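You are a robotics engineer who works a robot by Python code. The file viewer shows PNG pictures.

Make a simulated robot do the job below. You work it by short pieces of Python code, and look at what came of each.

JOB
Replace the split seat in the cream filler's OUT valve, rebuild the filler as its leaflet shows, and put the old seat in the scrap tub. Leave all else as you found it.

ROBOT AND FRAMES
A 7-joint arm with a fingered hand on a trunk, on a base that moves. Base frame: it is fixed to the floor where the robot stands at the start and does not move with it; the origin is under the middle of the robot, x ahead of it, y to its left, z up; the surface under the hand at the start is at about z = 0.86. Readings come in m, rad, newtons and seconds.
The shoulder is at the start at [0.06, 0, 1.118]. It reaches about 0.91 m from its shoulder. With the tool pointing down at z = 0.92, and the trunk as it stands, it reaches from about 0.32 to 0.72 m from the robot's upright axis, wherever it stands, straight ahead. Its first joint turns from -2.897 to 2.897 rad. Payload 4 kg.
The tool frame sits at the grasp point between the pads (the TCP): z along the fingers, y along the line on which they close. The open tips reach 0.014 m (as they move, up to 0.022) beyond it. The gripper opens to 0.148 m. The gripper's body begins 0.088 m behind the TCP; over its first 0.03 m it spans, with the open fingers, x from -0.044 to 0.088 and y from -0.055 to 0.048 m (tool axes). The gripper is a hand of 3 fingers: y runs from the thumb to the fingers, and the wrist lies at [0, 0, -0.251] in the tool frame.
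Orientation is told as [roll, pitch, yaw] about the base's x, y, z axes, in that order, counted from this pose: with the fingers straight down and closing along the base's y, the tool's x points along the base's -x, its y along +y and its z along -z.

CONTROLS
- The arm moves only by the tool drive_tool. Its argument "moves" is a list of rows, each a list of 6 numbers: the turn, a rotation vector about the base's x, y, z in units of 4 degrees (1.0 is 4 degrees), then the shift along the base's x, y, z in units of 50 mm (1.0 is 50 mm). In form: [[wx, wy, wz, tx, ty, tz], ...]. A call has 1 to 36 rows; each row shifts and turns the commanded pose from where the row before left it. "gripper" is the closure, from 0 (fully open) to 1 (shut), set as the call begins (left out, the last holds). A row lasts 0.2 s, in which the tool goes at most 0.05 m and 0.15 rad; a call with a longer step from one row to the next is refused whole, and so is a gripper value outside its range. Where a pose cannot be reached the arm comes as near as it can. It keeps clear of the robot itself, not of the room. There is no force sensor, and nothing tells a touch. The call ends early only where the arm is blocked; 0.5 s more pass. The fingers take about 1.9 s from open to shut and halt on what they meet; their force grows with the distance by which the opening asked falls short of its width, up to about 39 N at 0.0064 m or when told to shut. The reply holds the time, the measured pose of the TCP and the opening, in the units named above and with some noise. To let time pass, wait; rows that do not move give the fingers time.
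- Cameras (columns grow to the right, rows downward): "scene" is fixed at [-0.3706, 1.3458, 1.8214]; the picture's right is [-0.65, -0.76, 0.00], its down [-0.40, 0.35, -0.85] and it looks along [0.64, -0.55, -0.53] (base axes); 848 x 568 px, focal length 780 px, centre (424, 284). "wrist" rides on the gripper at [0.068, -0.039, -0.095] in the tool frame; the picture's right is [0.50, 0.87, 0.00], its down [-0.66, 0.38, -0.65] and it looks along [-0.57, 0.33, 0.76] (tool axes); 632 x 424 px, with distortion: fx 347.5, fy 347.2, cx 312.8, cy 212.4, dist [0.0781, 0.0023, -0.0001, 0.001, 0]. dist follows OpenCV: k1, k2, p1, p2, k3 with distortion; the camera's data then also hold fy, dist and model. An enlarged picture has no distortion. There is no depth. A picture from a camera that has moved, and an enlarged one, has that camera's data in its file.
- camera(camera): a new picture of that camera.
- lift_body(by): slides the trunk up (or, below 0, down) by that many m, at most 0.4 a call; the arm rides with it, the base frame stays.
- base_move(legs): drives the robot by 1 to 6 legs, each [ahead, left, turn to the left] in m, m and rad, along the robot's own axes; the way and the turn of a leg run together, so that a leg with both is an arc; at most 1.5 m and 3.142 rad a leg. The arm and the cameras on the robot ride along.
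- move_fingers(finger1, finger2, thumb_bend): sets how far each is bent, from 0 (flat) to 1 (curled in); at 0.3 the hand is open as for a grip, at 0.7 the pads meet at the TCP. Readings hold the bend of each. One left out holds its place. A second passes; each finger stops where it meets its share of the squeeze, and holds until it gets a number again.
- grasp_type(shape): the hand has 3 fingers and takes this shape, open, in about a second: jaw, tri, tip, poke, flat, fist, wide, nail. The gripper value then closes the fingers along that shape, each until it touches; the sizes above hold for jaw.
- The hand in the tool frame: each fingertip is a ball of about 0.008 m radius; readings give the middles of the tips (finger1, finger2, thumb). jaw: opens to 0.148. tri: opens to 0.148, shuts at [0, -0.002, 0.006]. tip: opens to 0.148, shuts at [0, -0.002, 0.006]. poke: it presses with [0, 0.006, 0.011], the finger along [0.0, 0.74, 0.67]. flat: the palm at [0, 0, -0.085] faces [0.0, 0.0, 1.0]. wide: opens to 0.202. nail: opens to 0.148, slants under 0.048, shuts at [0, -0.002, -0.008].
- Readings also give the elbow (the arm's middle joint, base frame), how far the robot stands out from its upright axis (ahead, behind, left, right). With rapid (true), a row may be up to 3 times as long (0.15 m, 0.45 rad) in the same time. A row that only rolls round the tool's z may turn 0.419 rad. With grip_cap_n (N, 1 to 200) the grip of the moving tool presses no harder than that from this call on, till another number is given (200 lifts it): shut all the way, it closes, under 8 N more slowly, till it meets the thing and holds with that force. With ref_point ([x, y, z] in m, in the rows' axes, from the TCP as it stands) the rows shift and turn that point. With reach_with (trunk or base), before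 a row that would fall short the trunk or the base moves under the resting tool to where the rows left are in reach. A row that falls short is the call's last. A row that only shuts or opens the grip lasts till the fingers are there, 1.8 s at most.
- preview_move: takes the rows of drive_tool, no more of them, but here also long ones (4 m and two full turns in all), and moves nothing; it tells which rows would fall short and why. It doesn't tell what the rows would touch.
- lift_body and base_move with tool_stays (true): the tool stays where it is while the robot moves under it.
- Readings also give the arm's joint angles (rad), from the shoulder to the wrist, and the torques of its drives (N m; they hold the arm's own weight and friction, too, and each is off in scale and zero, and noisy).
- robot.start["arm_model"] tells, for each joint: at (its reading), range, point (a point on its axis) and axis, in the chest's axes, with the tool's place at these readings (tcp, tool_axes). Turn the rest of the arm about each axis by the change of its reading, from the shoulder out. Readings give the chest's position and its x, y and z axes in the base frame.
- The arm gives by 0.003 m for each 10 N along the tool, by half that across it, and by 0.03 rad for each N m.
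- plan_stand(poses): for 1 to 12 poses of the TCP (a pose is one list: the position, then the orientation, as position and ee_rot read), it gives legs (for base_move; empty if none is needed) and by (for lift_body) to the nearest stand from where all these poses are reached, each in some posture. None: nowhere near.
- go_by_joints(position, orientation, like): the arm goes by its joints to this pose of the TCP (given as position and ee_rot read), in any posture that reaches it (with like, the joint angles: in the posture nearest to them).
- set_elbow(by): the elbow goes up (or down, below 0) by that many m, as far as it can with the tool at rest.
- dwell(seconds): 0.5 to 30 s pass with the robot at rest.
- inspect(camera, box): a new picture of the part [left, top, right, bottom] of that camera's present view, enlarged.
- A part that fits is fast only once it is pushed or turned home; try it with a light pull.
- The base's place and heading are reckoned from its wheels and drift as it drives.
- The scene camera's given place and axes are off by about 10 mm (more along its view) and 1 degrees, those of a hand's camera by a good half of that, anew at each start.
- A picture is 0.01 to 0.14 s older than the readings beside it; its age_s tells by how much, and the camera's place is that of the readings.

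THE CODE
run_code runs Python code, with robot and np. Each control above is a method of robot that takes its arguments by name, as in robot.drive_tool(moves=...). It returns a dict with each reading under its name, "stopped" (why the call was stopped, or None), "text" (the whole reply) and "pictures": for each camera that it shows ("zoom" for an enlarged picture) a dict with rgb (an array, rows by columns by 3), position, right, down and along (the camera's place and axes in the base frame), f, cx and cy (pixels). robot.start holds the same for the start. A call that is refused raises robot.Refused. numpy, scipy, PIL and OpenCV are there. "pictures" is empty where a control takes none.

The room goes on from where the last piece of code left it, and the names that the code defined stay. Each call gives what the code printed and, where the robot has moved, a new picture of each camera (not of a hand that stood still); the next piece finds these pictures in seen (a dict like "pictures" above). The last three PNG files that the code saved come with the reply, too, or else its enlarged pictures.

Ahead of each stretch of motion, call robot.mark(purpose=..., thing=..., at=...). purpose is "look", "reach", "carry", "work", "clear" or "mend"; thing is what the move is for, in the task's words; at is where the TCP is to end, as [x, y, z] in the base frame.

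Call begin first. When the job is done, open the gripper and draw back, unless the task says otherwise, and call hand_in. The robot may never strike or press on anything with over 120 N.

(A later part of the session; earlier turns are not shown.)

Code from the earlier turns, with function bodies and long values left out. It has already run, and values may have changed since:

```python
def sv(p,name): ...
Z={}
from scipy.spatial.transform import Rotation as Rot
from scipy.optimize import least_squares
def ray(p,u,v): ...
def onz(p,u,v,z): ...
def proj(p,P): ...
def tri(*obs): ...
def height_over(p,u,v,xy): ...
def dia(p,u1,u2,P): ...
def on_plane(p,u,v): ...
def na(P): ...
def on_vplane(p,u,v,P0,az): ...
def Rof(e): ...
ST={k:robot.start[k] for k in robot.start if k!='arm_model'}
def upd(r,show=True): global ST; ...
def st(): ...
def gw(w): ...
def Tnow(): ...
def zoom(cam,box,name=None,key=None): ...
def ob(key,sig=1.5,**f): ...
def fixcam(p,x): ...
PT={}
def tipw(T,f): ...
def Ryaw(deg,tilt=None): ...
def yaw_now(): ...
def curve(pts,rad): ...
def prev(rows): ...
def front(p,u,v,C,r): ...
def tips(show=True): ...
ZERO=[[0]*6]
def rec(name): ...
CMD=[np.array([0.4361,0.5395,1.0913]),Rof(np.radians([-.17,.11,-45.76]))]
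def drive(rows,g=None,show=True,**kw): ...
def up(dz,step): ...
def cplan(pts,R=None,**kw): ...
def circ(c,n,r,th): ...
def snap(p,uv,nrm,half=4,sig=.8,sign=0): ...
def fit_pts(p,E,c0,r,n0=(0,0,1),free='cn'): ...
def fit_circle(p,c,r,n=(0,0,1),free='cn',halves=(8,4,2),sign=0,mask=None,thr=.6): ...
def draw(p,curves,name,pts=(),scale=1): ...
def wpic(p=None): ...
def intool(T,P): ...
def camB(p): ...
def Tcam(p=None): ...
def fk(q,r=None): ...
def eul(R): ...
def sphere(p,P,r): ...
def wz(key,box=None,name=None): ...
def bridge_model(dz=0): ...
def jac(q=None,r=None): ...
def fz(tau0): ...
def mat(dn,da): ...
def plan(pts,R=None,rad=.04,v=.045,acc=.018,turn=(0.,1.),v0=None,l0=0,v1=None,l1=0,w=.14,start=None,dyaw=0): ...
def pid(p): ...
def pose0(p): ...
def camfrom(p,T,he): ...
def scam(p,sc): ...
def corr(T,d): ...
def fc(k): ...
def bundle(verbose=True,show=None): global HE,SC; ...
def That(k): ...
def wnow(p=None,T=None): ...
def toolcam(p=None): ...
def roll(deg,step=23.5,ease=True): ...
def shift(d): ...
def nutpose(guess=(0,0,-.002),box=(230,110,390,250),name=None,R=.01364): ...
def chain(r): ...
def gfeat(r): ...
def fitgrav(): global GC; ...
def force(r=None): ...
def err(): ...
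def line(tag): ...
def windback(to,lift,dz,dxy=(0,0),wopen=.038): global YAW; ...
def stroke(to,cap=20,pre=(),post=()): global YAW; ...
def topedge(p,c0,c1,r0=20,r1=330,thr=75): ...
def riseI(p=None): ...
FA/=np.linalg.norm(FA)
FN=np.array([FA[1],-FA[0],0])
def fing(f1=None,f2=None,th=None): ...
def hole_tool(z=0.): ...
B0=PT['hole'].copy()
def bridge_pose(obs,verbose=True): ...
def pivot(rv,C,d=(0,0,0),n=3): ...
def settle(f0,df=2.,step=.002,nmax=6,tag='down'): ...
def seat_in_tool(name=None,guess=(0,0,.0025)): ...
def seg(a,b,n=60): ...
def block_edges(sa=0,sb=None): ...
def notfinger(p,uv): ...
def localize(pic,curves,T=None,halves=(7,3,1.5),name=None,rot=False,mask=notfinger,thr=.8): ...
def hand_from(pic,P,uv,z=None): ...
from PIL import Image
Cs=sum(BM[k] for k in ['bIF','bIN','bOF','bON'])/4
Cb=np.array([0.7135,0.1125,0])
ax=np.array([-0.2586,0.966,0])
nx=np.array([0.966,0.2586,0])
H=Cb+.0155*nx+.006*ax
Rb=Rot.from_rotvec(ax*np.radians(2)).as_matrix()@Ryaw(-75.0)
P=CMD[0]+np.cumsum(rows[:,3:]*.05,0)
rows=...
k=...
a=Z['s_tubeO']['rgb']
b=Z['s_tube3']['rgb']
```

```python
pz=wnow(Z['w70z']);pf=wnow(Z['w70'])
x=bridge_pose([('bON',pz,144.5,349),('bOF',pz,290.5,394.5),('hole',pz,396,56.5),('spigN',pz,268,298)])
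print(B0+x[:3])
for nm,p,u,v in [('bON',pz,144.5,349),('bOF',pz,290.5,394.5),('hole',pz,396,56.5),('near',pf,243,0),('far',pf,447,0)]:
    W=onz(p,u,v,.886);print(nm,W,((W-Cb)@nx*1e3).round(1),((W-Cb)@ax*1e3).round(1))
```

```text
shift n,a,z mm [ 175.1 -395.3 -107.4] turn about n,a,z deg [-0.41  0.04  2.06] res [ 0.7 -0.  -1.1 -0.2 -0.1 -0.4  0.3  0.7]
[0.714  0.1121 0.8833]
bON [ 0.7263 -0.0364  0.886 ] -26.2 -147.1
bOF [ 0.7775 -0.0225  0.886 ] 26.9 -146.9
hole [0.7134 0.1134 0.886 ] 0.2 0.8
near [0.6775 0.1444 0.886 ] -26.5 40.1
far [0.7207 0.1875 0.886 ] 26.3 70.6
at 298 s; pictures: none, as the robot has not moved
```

```python
robot.mark(purpose="reach",thing="bridge plate",at=[H[0],H[1],0.8845])
drive([[0,0,0,0,0,-.06],[0,0,0,0,0,-.11],[0,0,0,0,0,-.16],[0,0,0,0,0,-.16],[0,0,0,0,0,-.14],[0,0,0,0,0,-.08]],g=.35,grip_cap_n=200,show=False);line('down');tips()
wz('w71',None,'a.png');zoom('scene',[475,215,555,285],'b.png','s_bg1')
```

```text
down t 299.3 yaw -75 cmd [0.7269 0.1223 0.8845] rd [-0.6  0.7 -0.4] w 0.0959 ctr [ 0.3 -0.2  5.9] cw [-0.5  0.2] F [-0.  -0.1  0.5] t7 -0.02 q -0.695 -0.634 
   tips [[0.0482, 0.0276, 0.0057], [-0.0477, 0.0273, 0.006], [0.0005, -0.0555, 0.006]] centre(tool) [ 0.0003 -0.0002] d 0.0947 world [0.7258 0.1232 0.8782]
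at 299 s; pictures: scene, wrist, a.png, b.png
```

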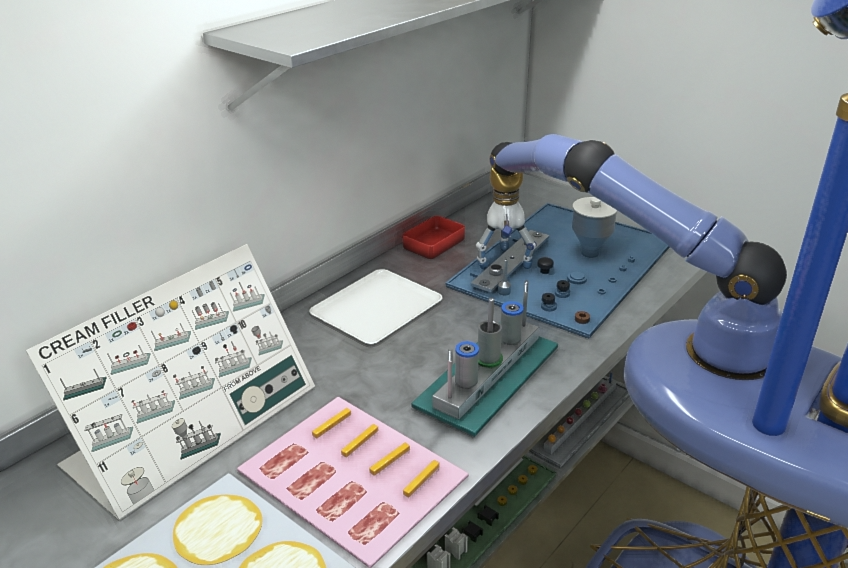

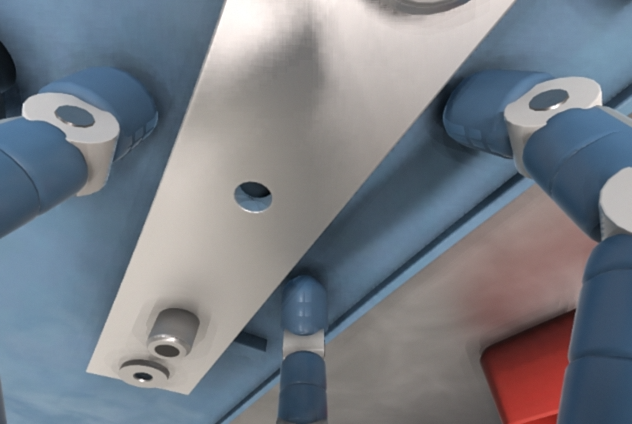

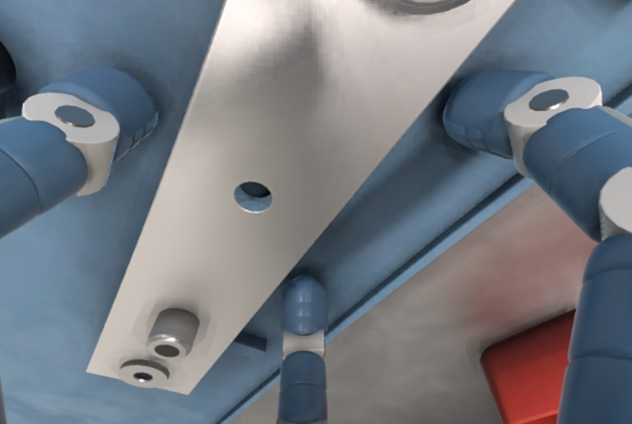

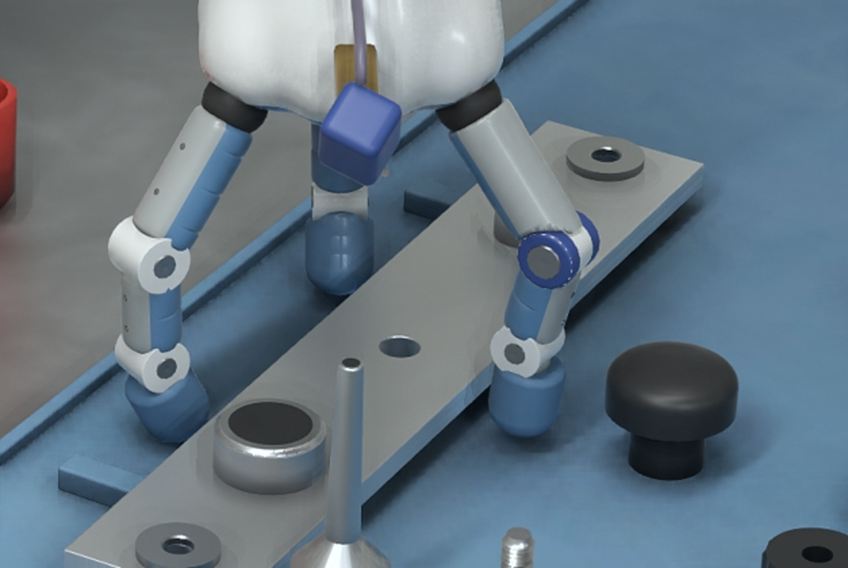

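```python
fing(.505,.505)
fing(th=.585)
wz('w72',None,'a.png');zoom('scene',[475,215,555,285],'b.png','s_bg2')
```

```text
fing t 300.3 yaw -75 cmd [0.7269 0.1223 0.8845] rd [-0.6  0.6 -0.4] w 0.072 ctr [-0.2 -7.4  5.6] cw [-7.3 -2.2] F [ 0.2  0.  -0.2] t7 0.0 q -0.695 -0.634 
    [0.5, 0.5, 0.45] [[0.0384, 0.0213, 0.0056], [-0.039, 0.021, 0.0051], [0.0005, -0.0555, 0.006]]
fing t 301.4 yaw -75 cmd [0.7269 0.1223 0.8845] rd [-0.3  1.9  0.9] w 0.0595 ctr [-0.2 10.7  6.3] cw [10.2  2.5] F [-0.8 -0.4  0.9] t7 0.02 q -0.696 -0.634 
    [0.48, 0.48, 0.58] [[0.0392, 0.0301, 0.0062], [-0.0396, 0.0301, 0.0056], [-0.0002, -0.0332, 0.0072]]
at 301 s; pictures: scene, wrist, a.png, b.png
```

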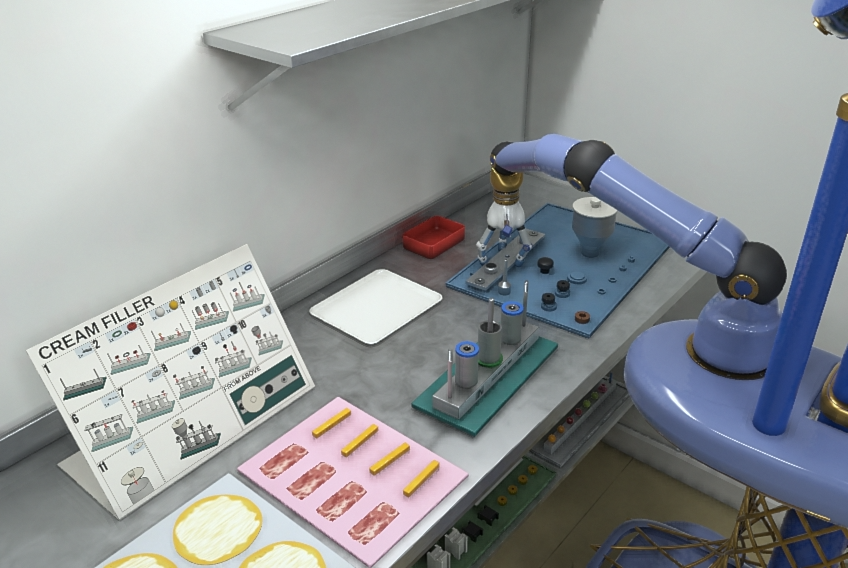

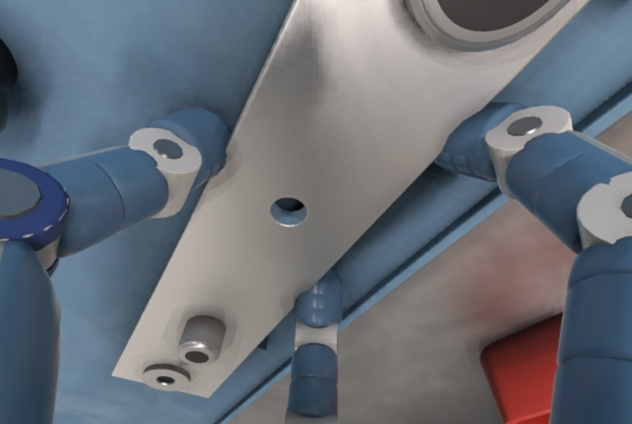

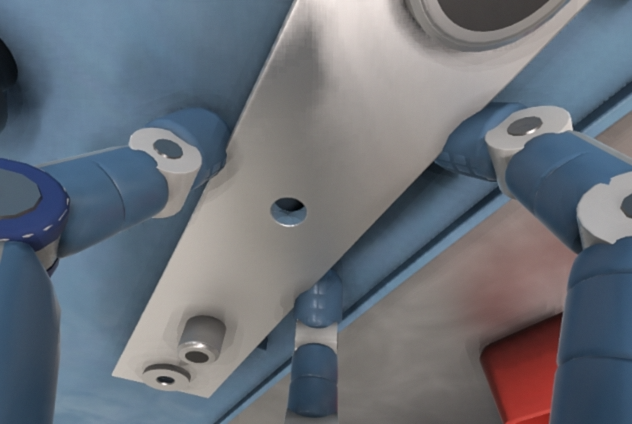

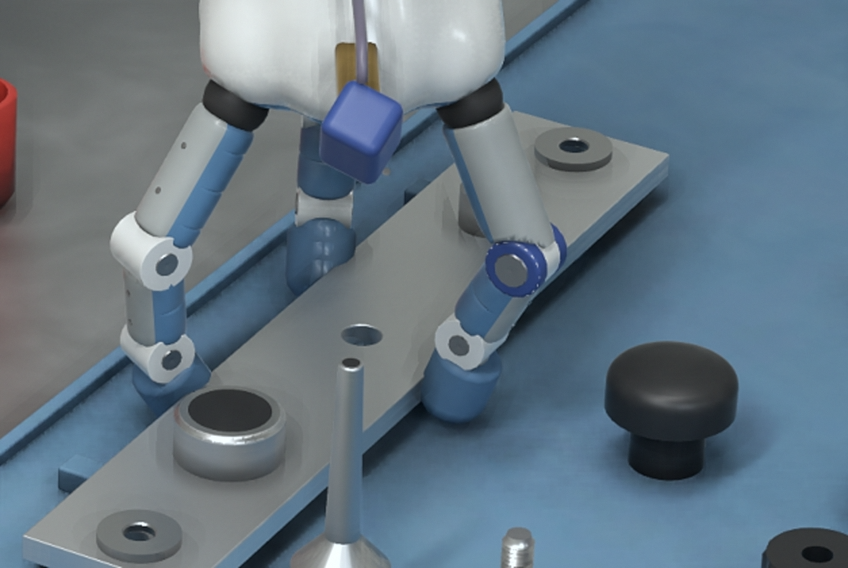

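```python
rec('bridge_g')
robot.mark(purpose="carry",thing="bridge plate",at=[H[0],H[1],0.90])
drive([[0,0,0,0,0,.04],[0,0,0,0,0,.08],[0,0,0,0,0,.1],[0,0,0,0,0,.08]],show=False);line('lift');tips()
wz('w73',None,'a.png');zoom('scene',[460,210,560,305],'b.png','s_bg3')
```

```text
lift t 302.6 yaw -75 cmd [0.7269 0.1223 0.8995] rd [-1.9 -0.   0.2] w 0.0593 ctr [-0.1 10.7  6.7] cw [10.1  2.6] F [ 0.4  0.3 -3.9] t7 -0.03 q -0.7 -0.63 
   tips [[0.0392, 0.0301, 0.0062], [-0.0395, 0.03, 0.0067], [-0.0002, -0.0332, 0.0072]] centre(tool) [-0.0001  0.0107] d 0.0717 world [0.7351 0.1249 0.8926]
at 303 s; pictures: scene, wrist, a.png, b.png
```

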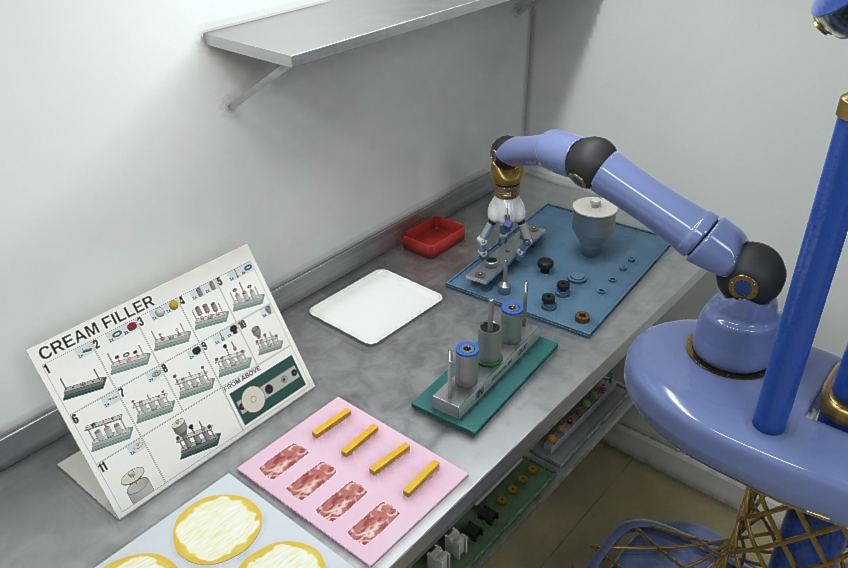

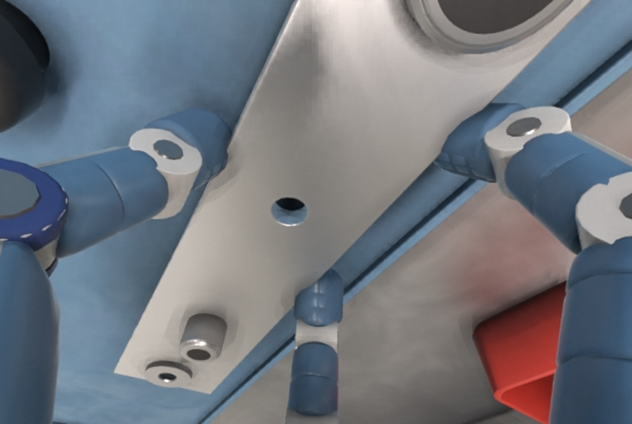

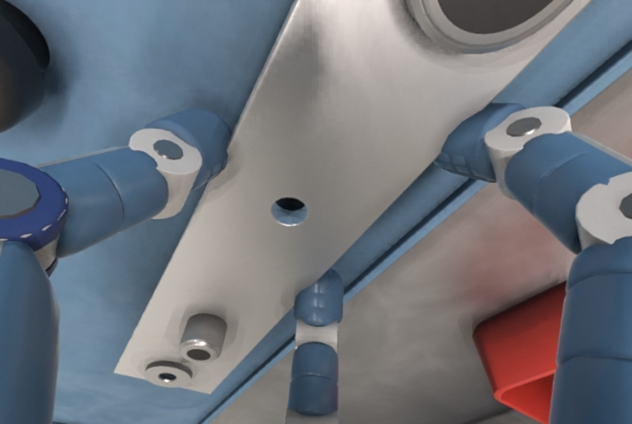

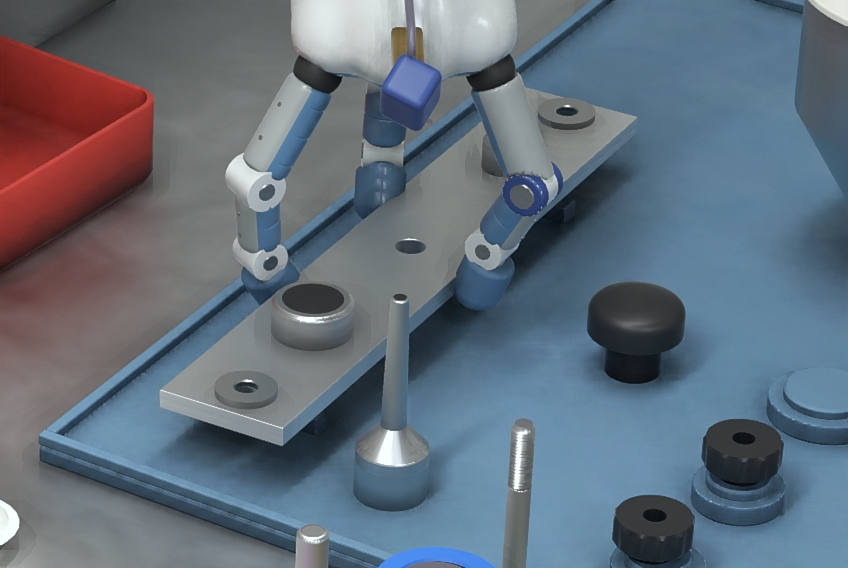

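```python
ps=fc('s_bg3');pf=wnow(Z['w73'])
obs=[('bIF',ps,160.5,390.5),('bIN',ps,283.5,429.5),('bON',ps,636.5,117),('hole',ps,410,245.5),('bON',pf,115,372.5),('bOF',pf,211,393),('hole',pf,289.5,211.5),('spigN',pf,198.5,353.5)]
x=bridge_pose(obs);print(B0+x[:3])
x1=bridge_pose(obs[:4]);x2=bridge_pose(obs[4:])
FB=np.stack([FN,FA,[0,0,1]]);CS=Cs.copy();CS[2]=.9907
def bpt(x,L): return B0+x[:3]+(Rot.from_rotvec(x[3:]).as_matrix()@(CS+np.atleast_2d(L)@FB-B0).T).T
def seg(a,b,n=40): return np.linspace(a,b,n)
w_,L_=.0265,.1493
th=np.linspace(0,2*np.pi,48,endpoint=False)
def ring(a,z,r): return np.stack([r*np.cos(th),a+r*np.sin(th),0*th+z],1)
ED={'near':seg([-w_,-L_,0],[-w_,L_,0],120),'far':seg([w_,-L_,0],[w_,L_,0],120),'endO':seg([-w_,-L_,0],[w_,-L_,0]),'endI':seg([-w_,L_,0],[w_,L_,0]),
    'nearB':seg([-w_,-L_,-.008],[-w_,L_,-.008],120),'endIB':seg([-w_,L_,-.008],[w_,L_,-.008]),'hole':ring(0,0,.00625),'spN':ring(-.0802,.0144,.005),'spH':ring(.0812,.0163,.0122)}
draw(ps,[bpt(x,v) for v in ED.values()],'a.png',scale=2);draw(pf,[bpt(x,v) for v in ED.values()],'b.png',scale=2)
T=Tnow();print('hole in tool',intool(T,B0+x[:3]))
```

```text
shift n,a,z mm [ 187.3 -394.3  -91.6] turn about n,a,z deg [0.55 0.45 1.89] res [ 0.6  0.3 -0.9 -0.8 -1.4 -0.4 -0.2  1.9  0.1 -1.4 -1.3  0.4 -1.1  0.3 -0.1  1.5]
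[0.7256 0.1157 0.8991]
shift n,a,z mm [ 181.  -383.2  -84.1] turn about n,a,z deg [ 0.77 -0.07  2.09] res [-0.2 -0.6  0.1  0.  -0.2 -0.6  0.4  1.2]
shift n,a,z mm [ 187.6 -394.6  -92.4] turn about n,a,z deg [0.26 1.05 1.85] res [ 0.2 -0.6 -0.9 -0.  -0.4 -0.4  1.1  1. ]
hole in tool [-0.0065 -0.0011  0.0007]
at 303 s; pictures: a.png, b.png
```

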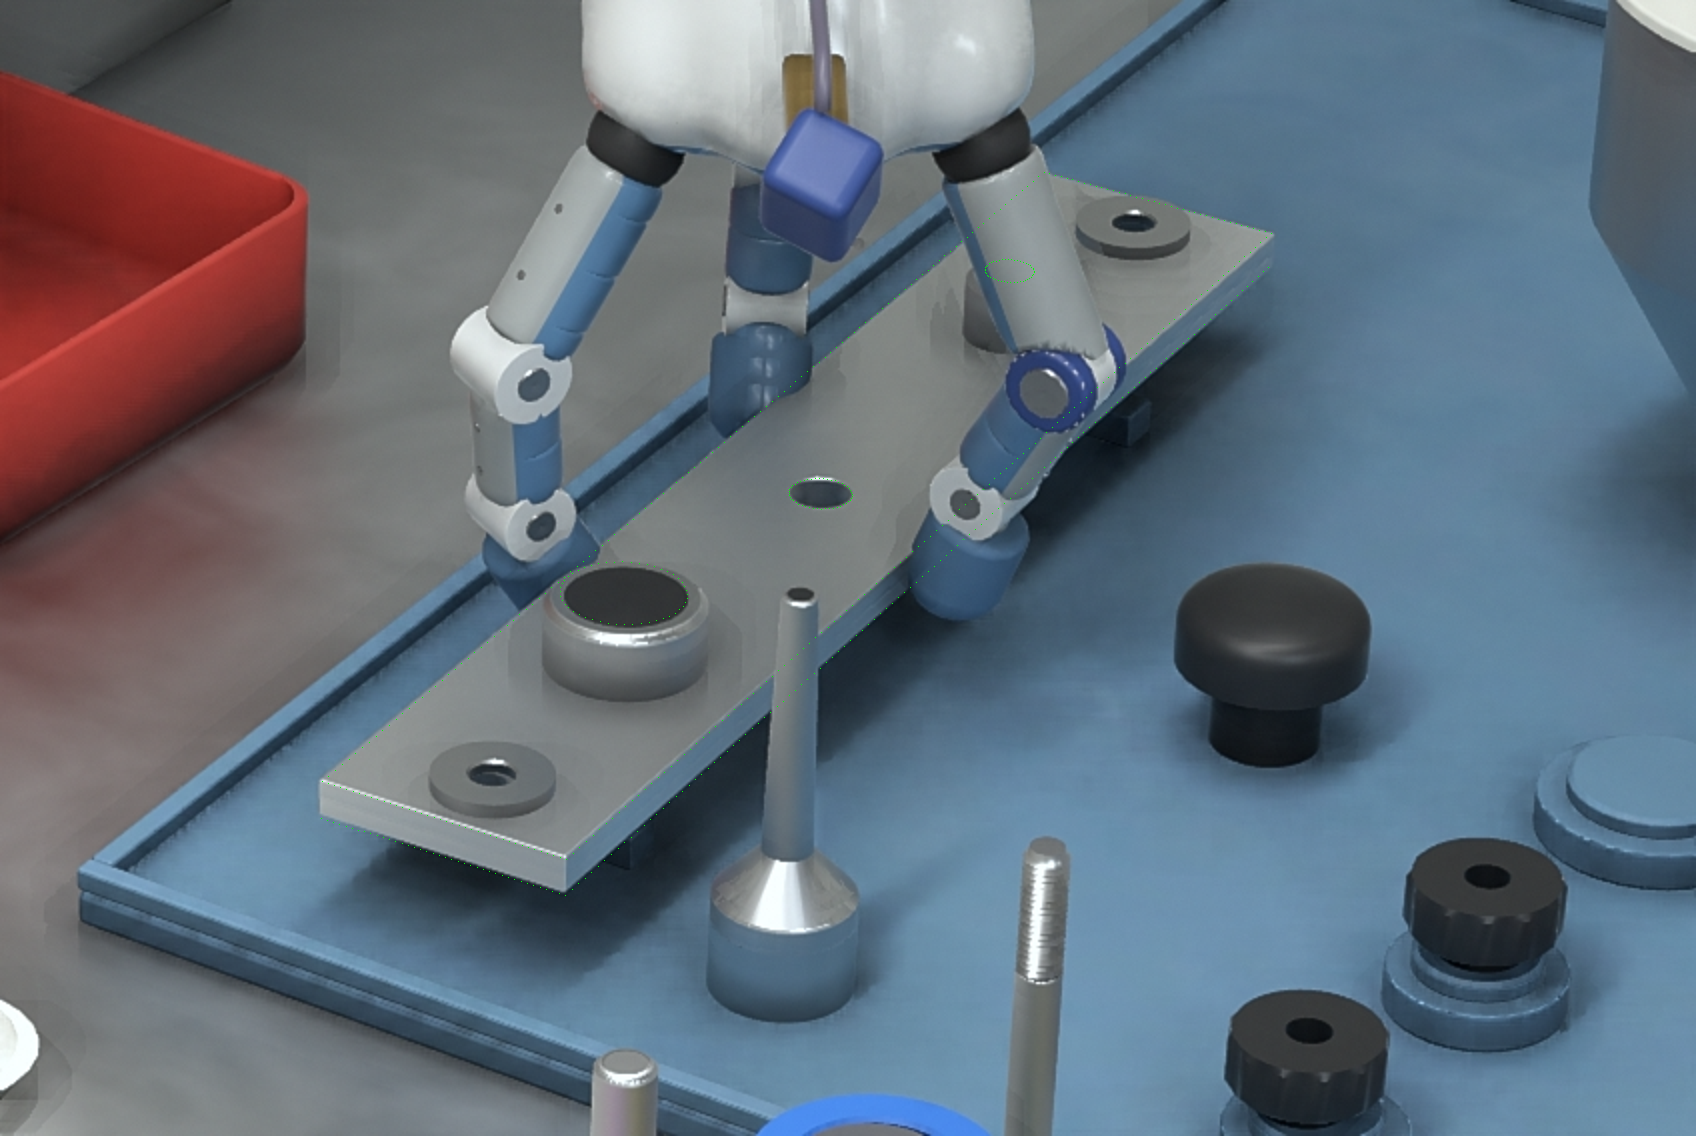

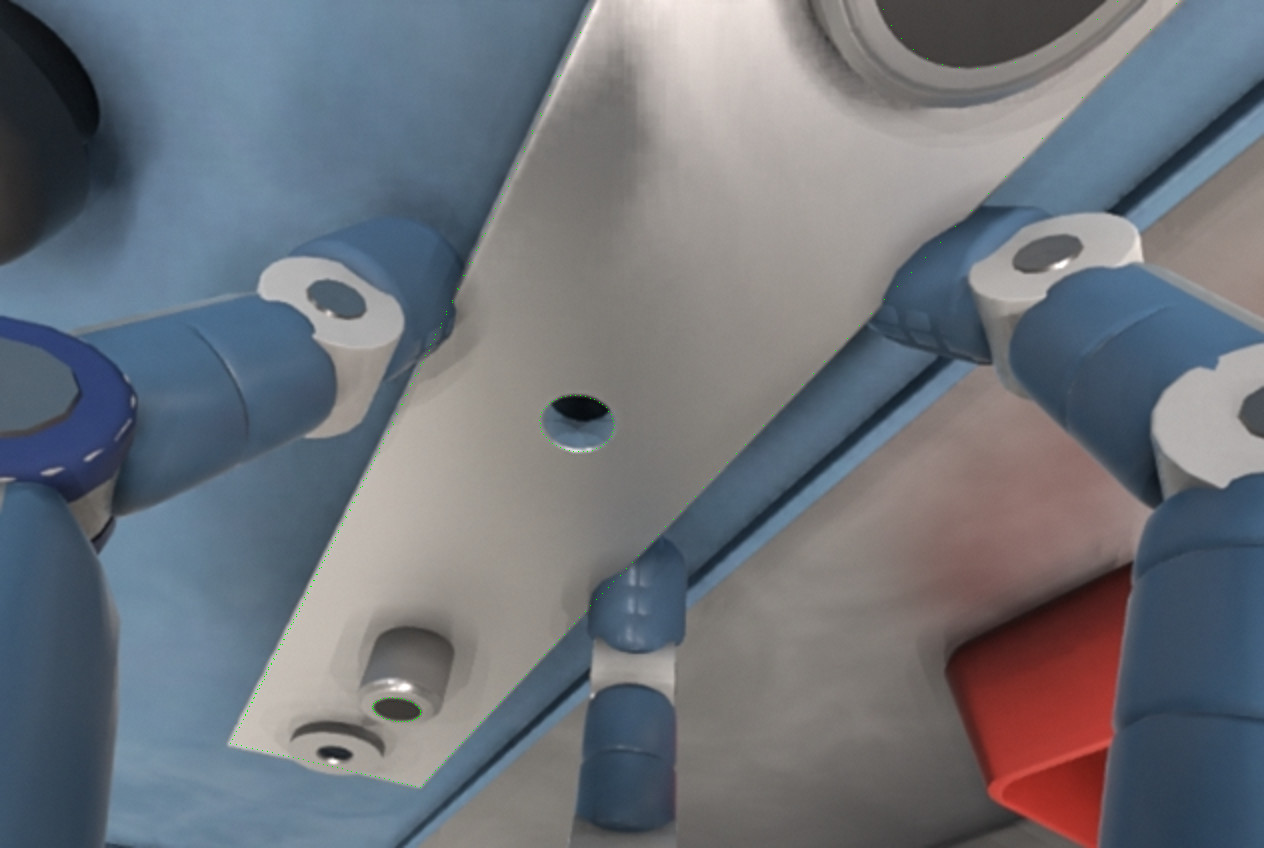

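```python
rvb=-(np.radians([.5,.6,1.9])@FB);Q=Rot.from_rotvec(rvb).as_matrix()
rel=B0+x[:3]-np.array([0.7257,0.1226,0.8995])
tgt=np.array([0.4551,0.4579,1.061])-Q@rel;print(rel,tgt)
robot.mark(purpose="carry",thing="bridge plate",at=tgt.tolist())
rows=cplan([[0.7269,0.1223,1.02],[0.62,0.255,1.085],[tgt[0]+.012,tgt[1]-.015,1.083],tgt],R=Q@CMD[1],turn=(.2,.8),rad=.05,v=.04,acc=.012,v1=.012,l1=.02)
P=CMD[0]+np.cumsum(rows[:,3:]*.05,0);print(P.round(3));prev(rows)
```

```text
[-0.0001 -0.0069 -0.0004] [0.4554 0.4648 1.0614]
[[0.727 0.122 0.911]
 [0.727 0.122 0.933]
 [0.727 0.122 0.967]
 [0.722 0.128 1.005]
 [0.706 0.149 1.032]
 [0.683 0.176 1.047]
 [0.661 0.205 1.06 ]
 [0.638 0.233 1.073]
 [0.614 0.262 1.082]
 [0.591 0.292 1.085]
 [0.567 0.323 1.084]
 [0.543 0.353 1.084]
 [0.519 0.384 1.084]
 [0.496 0.414 1.083]
 [0.477 0.437 1.08 ]
 [0.466 0.451 1.074]
 [0.46  0.459 1.068]
 [0.455 0.465 1.061]]
18 every row is in reach
fingertips at the last pose, as now bent (base frame): [[0.475, 0.509, 1.054], [0.493, 0.433, 1.054], [0.423, 0.457, 1.055]]
at 303 s; pictures: scene, wrist
```

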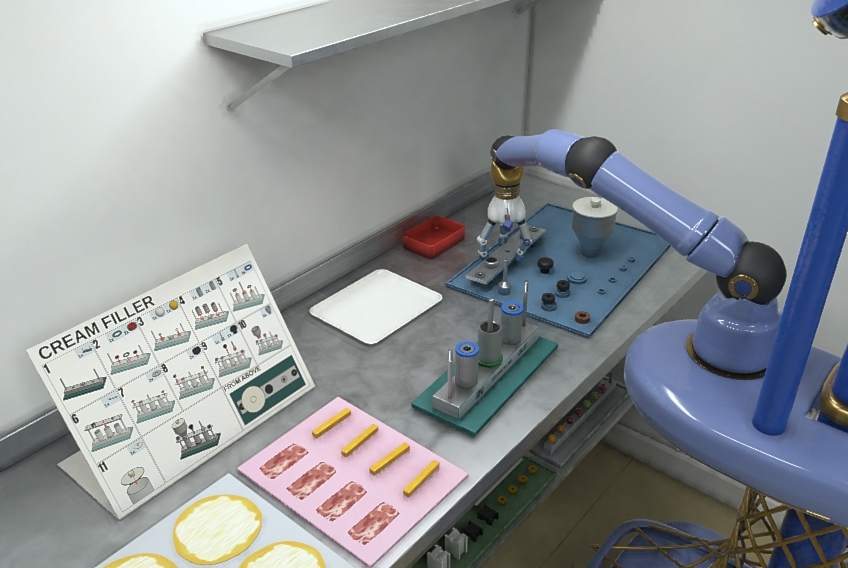

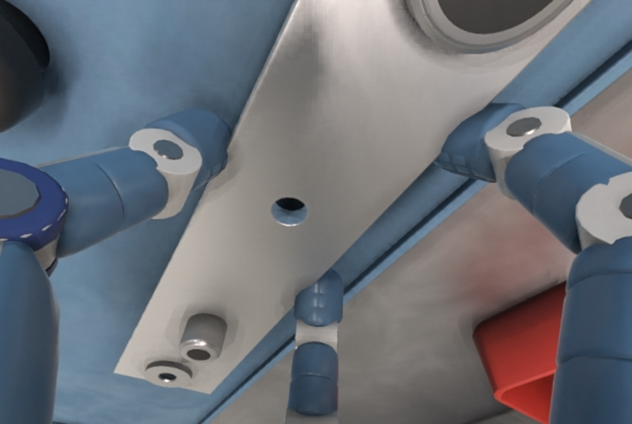

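```python
drive(rows,show=False);YAW=-76.9;line('hover');tips()
wz('w74',None,'a.png');zoom('scene',[425,255,555,365],'b.png','s_bg4');wz('w74z',[200,150,380,270],'c.png')
```

```text
hover t 306.7 yaw -77 cmd [0.4554 0.4648 1.0614] rd [ 0.2 -1.7 -0.1] w 0.0592 ctr [-0.1 10.7  6.7] cw [10.2  2.3] F [ 0.3  0.1 -4.6] t7 -0.02 q -0.88 0.204 
   tips [[0.0392, 0.0301, 0.0062], [-0.0395, 0.03, 0.0067], [-0.0002, -0.0332, 0.0072]] centre(tool) [-0.0001  0.0107] d 0.0717 world [0.4658 0.4654 1.0543]
at 307 s; pictures: scene, wrist, a.png, b.png, c.png
```

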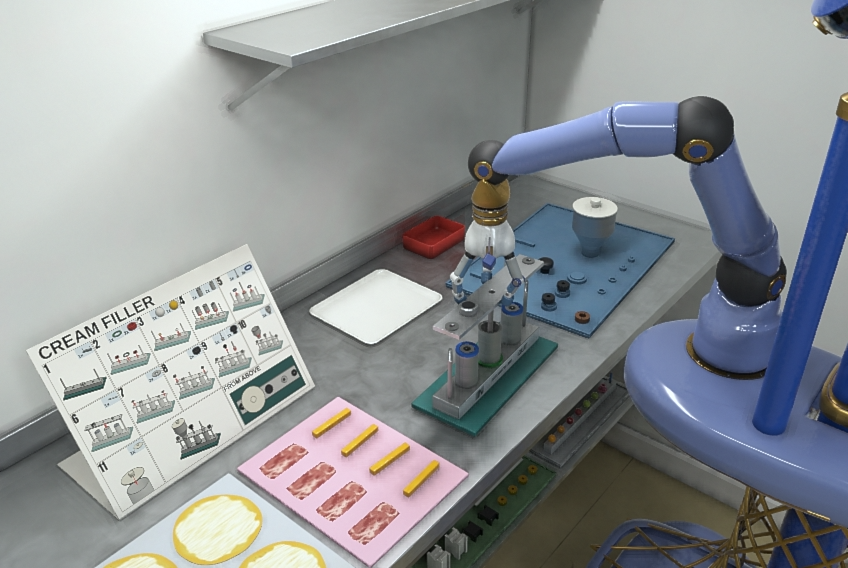

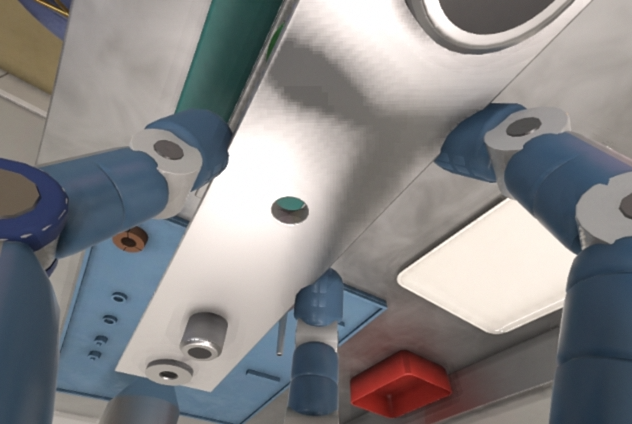

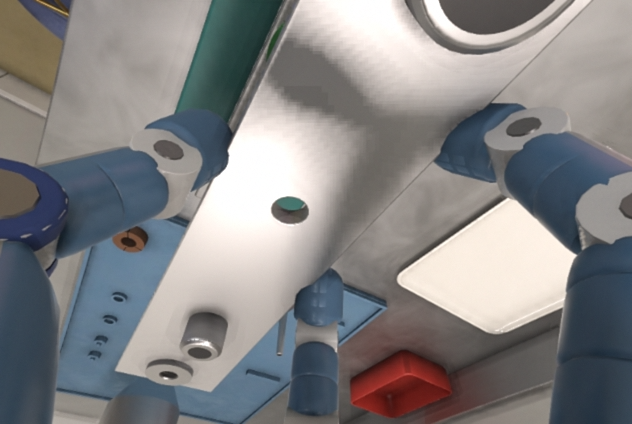

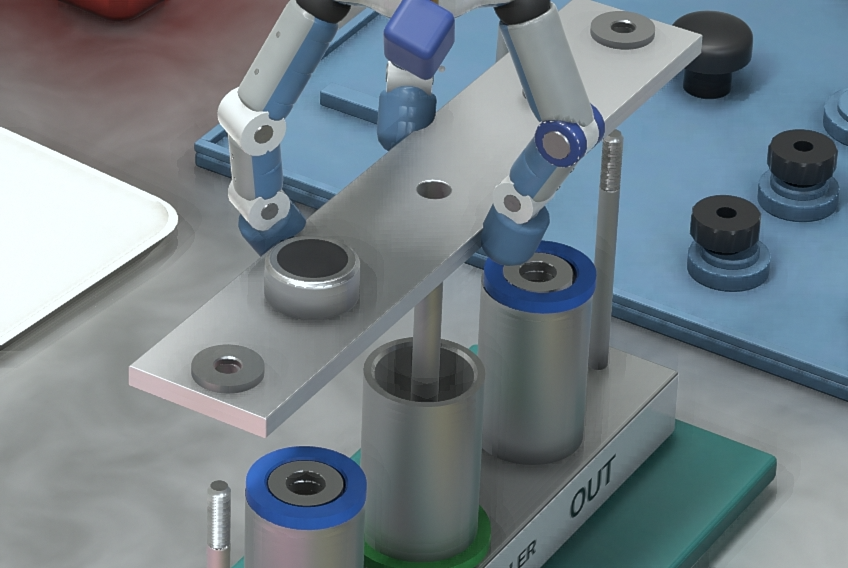

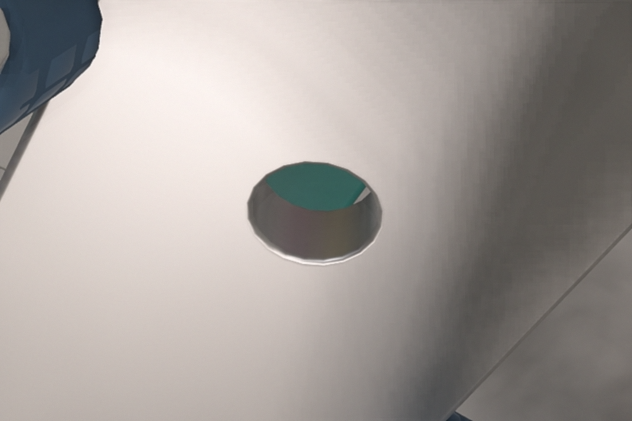

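```python
def bfit(pics,x,halves=(6,3,2),thr=1.0,verbose=True,wpos=.001):
    """pics: list of (calibrated picture, edge names, free?) ; wrist pictures share a free shift with a prior"""
    y=np.r_[x,np.zeros(6)]
    def cam(p,y):
        if p['cam']!='wrist': return p
        q=dict(p);R=Rot.from_rotvec(y[9:]).as_matrix();c=p['T'][0]
        q['position']=c+R@(np.array(p['position'])-c)+y[6:9]
        for k in('right','down','along'): q[k]=R@np.array(p[k])
        return q
    for h in halves:
        O=[]
        for p,names in pics:
            q=cam(p,y);Hh,Ww=p['rgb'].shape[:2]
            for nme in names:
                L=ED[nme] if nme in ED else WED[nme];f=(lambda y,L: bpt(y[:6],L)) if nme in ED else (lambda y,L:L)
                uv=proj(q,f(y,L));t=np.gradient(uv,axis=0);t/=np.linalg.norm(t,axis=1)[:,None];nr=np.stack([t[:,1],-t[:,0]],1)
                dep=(f(y,L)-q['position'])@q['along']
                ok=(uv[:,0]>4)&(uv[:,0]<Ww-5)&(uv[:,1]>4)&(uv[:,1]<Hh-5)&(dep>.03)
                if ok.sum()<3: continue
                E,m=snap(p,uv[ok],nr[ok],h);g=m>thr
                if g.sum()>2: O.append((p,nme,f,L[ok][g],E[g],nr[ok][g],(dep[ok][g]/p['f'])))
        def res(y):
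            return np.concatenate([((proj(cam(p,y),f(y,L))-E)*nr).sum(1)/np.maximum(.5,1.2e-4/s) for p,nme,f,L,E,nr,s in O]+[y[6:9]/wpos*4,y[9:]/.002*4])
        s=least_squares(res,y,loss='soft_l1' if h>3 else 'cauchy',x_scale=.01);y=s.x
    if verbose:
        print('shift n,a,z',(FB@y[:3]*1e3).round(1),'turn n,a,z',np.degrees(FB@y[3:6]).round(2),'cam',(FB@y[6:9]*1e3).round(1),np.degrees(FB@y[9:]).round(2))
        i=0;o=[]
        for p,nme,f,L,E,nr,sc in O: o.append('%s:%s %d %.1f'%(p['cam'][0],nme,len(L),np.median(s.fun[i:i+len(L)])));i+=len(L)
        print('  ',o)
    return y,cam
WED={}
ps=fc('s_bg4');pf=wnow(Z['w74']);pz=wnow(Z['w74z'])
x=bridge_pose([('bIF',ps,129.5,367),('bIN',ps,266,418),('bON',ps,702,35),('hole',ps,433.5,188.5),('bON',pf,116,370.5),('bOF',pf,212,390.5),('hole',pf,289.5,210),('spigN',pf,200,352.5)])
SE=['far','endO','nearB','endIB','hole','spH'];WE=['near','far','endO','hole','spN','spH']
y,cam=bfit([(ps,SE),(pf,WE)],x,halves=(3,2))
def report(y):
    for nm,a,P in [('OUT',-.1345,PT['studO']),('rod',0,PT['rod']),('IN',.1345,PT['studI'])]:
        W=bpt(y[:6],[0,a,-.008])[0];print('  ',nm,'hole underside - pin top (n,a,z) mm',(FB@(W-P)*1e3).round(1))
report(y)
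draw(ps,[bpt(y[:6],ED[k]) for k in SE]+[seg(PT[k]-[0,0,.1],PT[k]+[0,0,.05],60) for k in ['rod','studI','studO']],'a.png',scale=2)
q=cam(pf,y)
draw(q,[bpt(y[:6],ED[k]) for k in WE]+[seg(PT['baseIN'],PT['baseON'],100)],'b.png',pts=[PT[k] for k in ['pin1','pin2','ring1','ring2','bar2f','rod']],scale=2)
```

```text
shift n,a,z mm [ 0.8 -1.7 69.1] turn about n,a,z deg [0.39 0.59 0.22] res [ 0.5 -0.5 -0.5 -0.  -1.1 -1.8  0.1  1.1  0.2 -1.4 -1.3 -0.3 -0.2 -0.  -0.2 -0.1]
shift n,a,z [ 3.1 -5.6 66.2] turn n,a,z [0.35 0.19 0.01] cam [ 2.3 -4.4 -3.3] [ 0.17 -0.04  0.01]
   ['s:far 104 0.2', 's:endO 31 0.5', 's:nearB 105 -0.1', 's:endIB 40 0.2', 's:hole 48 -0.7', 's:spH 48 0.5', 'w:near 81 -0.5', 'w:far 90 0.5', 'w:endO 40 0.3', 'w:hole 48 -0.3', 'w:spN 48 -0.4', 'w:spH 8 -0.7']
   OUT hole underside - pin top (n,a,z) mm [ 3.2 -5.8 32.9]
   rod hole underside - pin top (n,a,z) mm [ 2.5 -5.5  3.3]
   IN hole underside - pin top (n,a,z) mm [ 3.1 -5.9 34.5]
at 307 s; pictures: a.png, b.png
```

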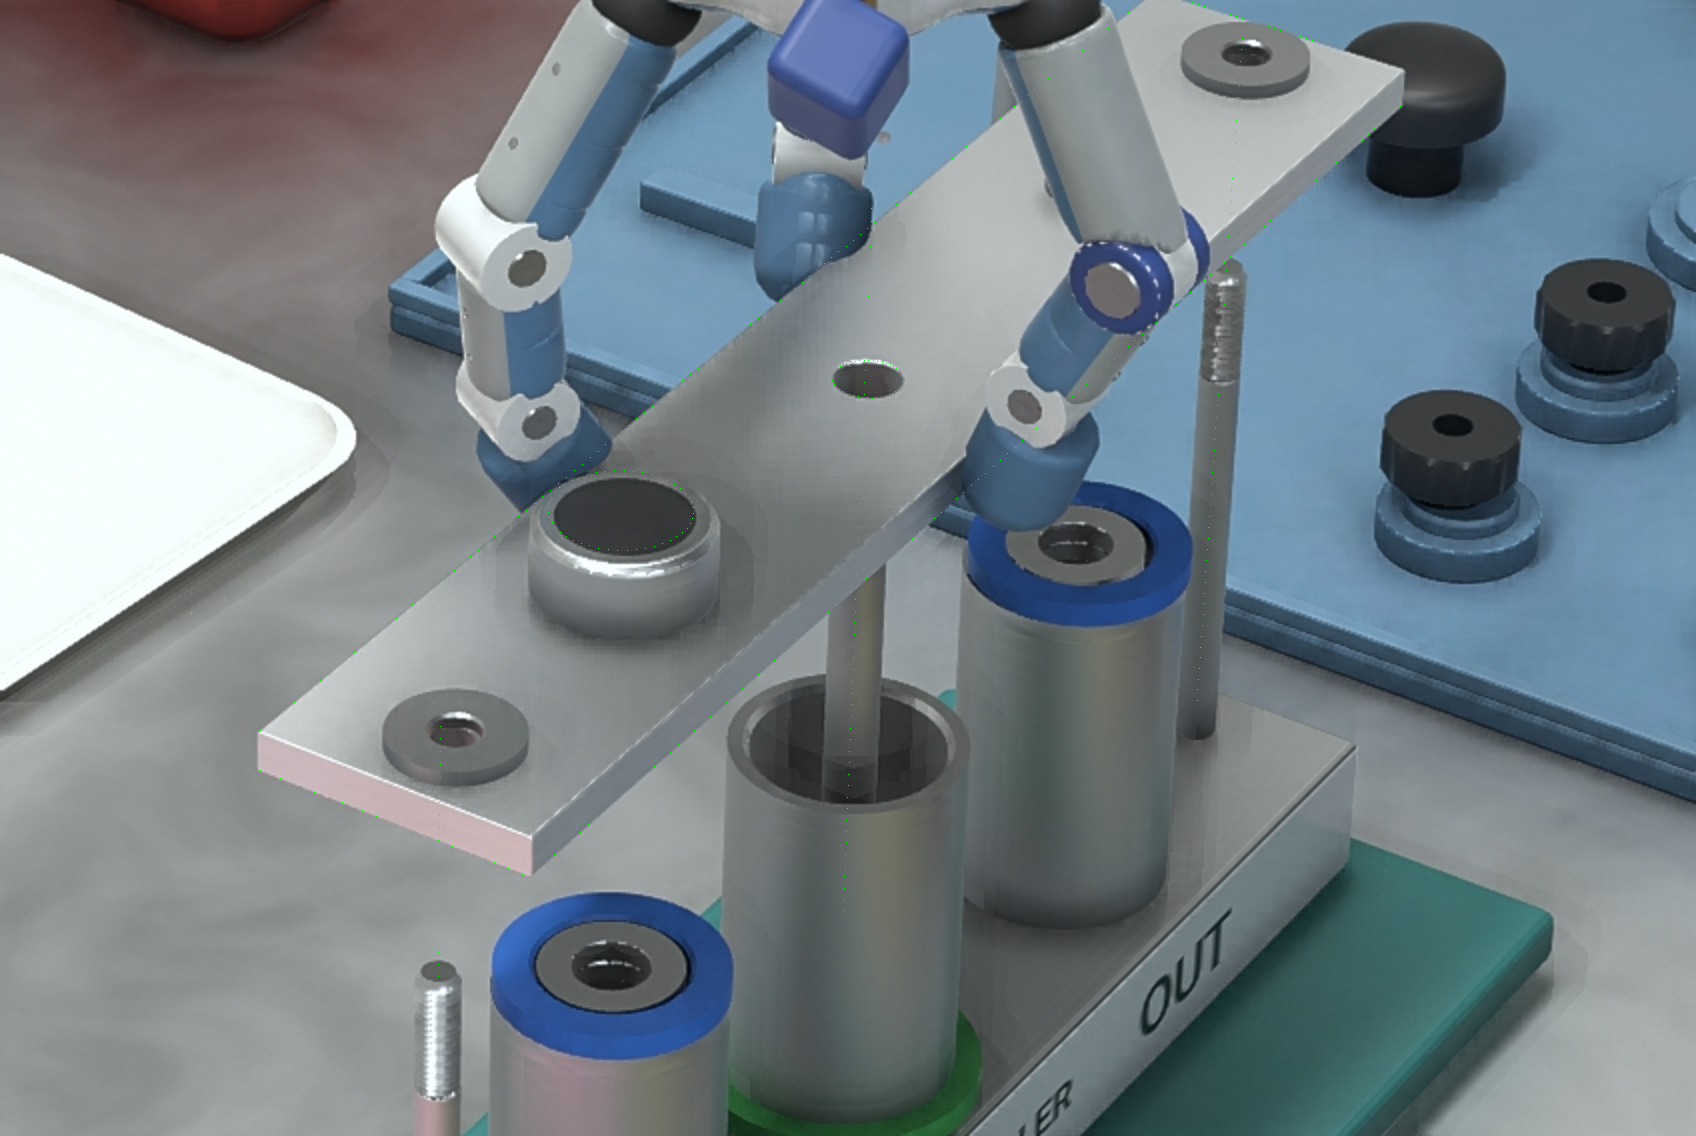

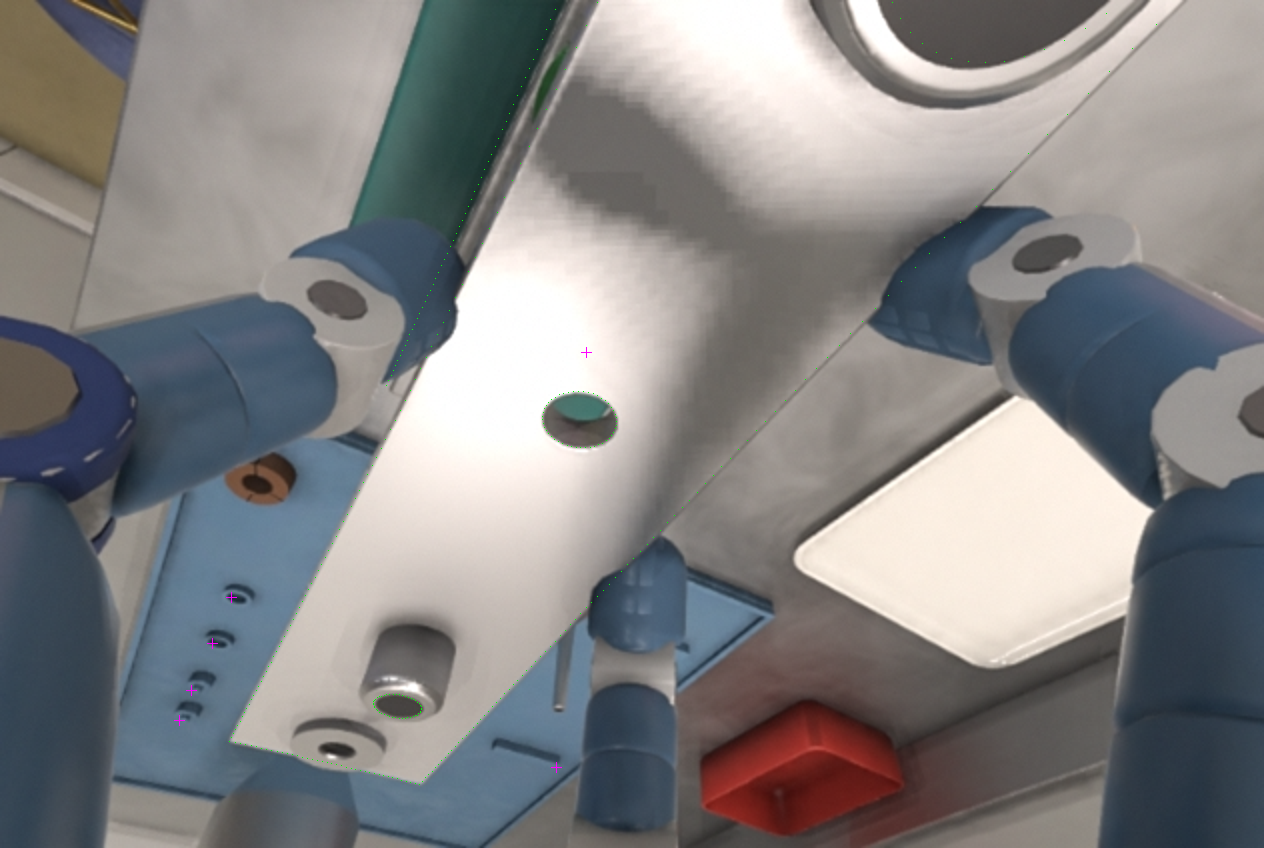

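```python
y,cam=bfit([(ps,SE),(pf,WE)],x,halves=(3,2),wpos=.0002);report(y)
q=cam(pf,y)
draw(pf,[bpt(y[:6],ED[k]) for k in WE]+[seg(PT['baseIN'],PT['baseON'],200)],'b.png',pts=[PT[k] for k in ['pin1','pin2','ring1','ring2','bar2f','rod']]+[[.638,.219,.954],[.450,.178,.881]],scale=2)
for i in range(4):
    r=robot.camera(camera='wrist');print(r.get('position'),r.get('ee_rot'))
print(pose0(Z['w74'])[0],Tcam(Z['w74'])[0],Tnow()[0],chain(ST)[2])
```

```text
shift n,a,z [ 0.6 -1.2 69.5] turn n,a,z [0.55 0.46 0.16] cam [-0.2  0.   0. ] [0.37 0.17 0.16]
   ['s:far 104 -0.2', 's:endO 31 0.4', 's:nearB 106 0.0', 's:endIB 40 0.4', 's:hole 48 -0.8', 's:spH 46 0.6', 'w:near 81 -0.5', 'w:far 90 0.6', 'w:endO 40 0.2', 'w:hole 48 -0.3', 'w:spN 48 -0.5', 'w:spH 9 -0.4']
   OUT hole underside - pin top (n,a,z) mm [ 1.  -1.4 35.7]
   rod hole underside - pin top (n,a,z) mm [-0.  -1.1  6.6]
   IN hole underside - pin top (n,a,z) mm [ 0.3 -1.5 38.3]
None None
None None
None None
None None
[0.4556 0.463  1.0611] [0.4556 0.4611 1.0605] [0.4556 0.4631 1.0613] [0.4562 0.4639 1.0594]
at 307 s; pictures: b.png
```

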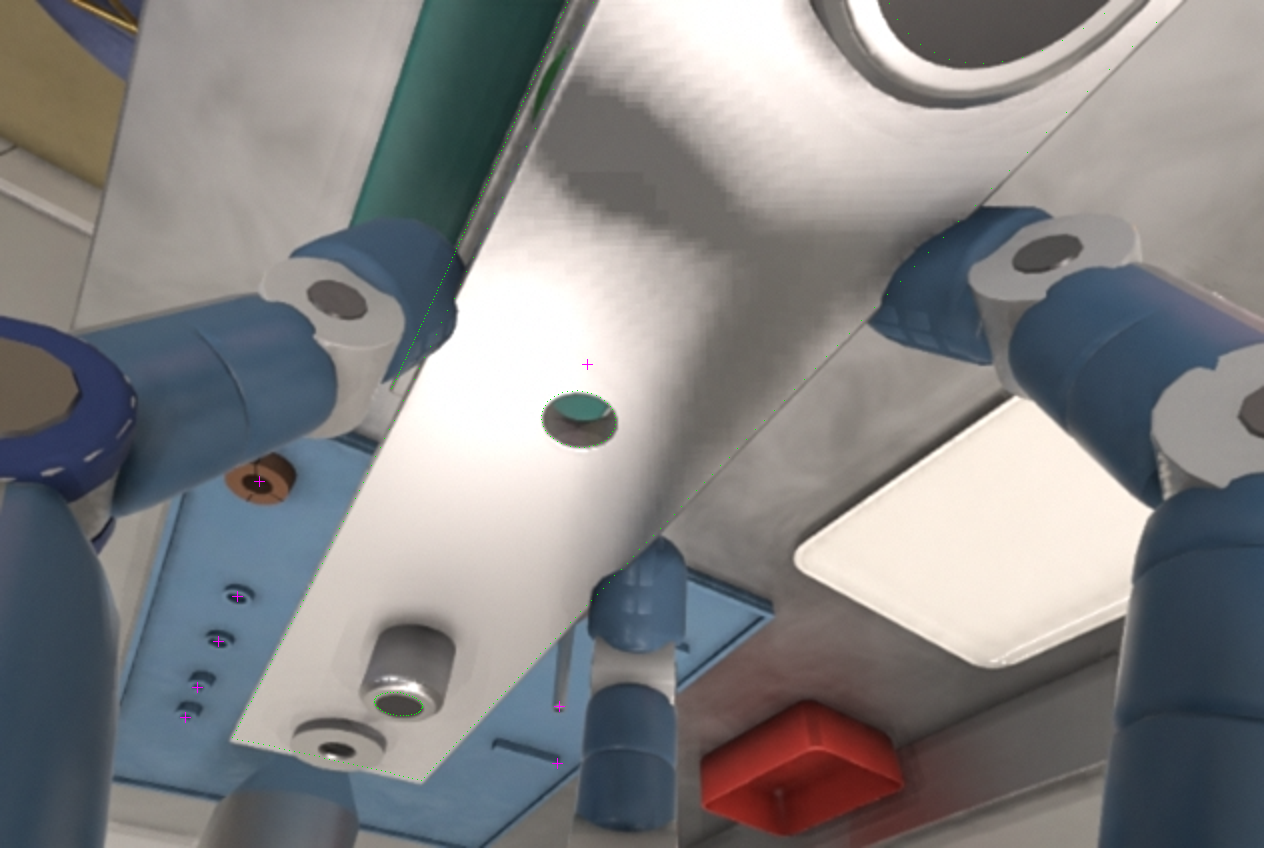

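```python
robot.mark(purpose="carry",thing="bridge plate",at=[0.4552,0.4658,1.030])
f0=force()[0]
drive(pivot(-(np.radians([.45,.35,.12])@FB),[0,-.007,0],d=np.array([0,.0011,-.003])@FB,n=1)+up(-.010,.0034),show=False);f,_=line('rod')
if f[2]<f0[2]+2.5:
    drive(up(-.0185,.005),show=False);line('above studs')
wz('w75',None,'a.png');zoom('scene',[425,265,555,375],'b.png','s_bg5');wz('w75z',[90,290,270,410],'c.png')
```

```text
rod t 307.7 yaw -77 cmd [0.4551 0.4658 1.0483] rd [-0.3  1.5 -0. ] w 0.0592 ctr [-0.1 10.7  6.7] cw [10.3  2.1] F [ 0.1  0.  -3.4] t7 0.01 q -0.871 0.211 
above studs t 308.9 yaw -77 cmd [0.4551 0.4658 1.0298] rd [0.2 1.5 1.3] w 0.0592 ctr [-0.1 10.7  6.7] cw [10.3  2.1] F [-0.  -0.3 -3.1] t7 -0.01 q -0.85 0.197
at 309 s; pictures: scene, wrist, a.png, b.png, c.png
```

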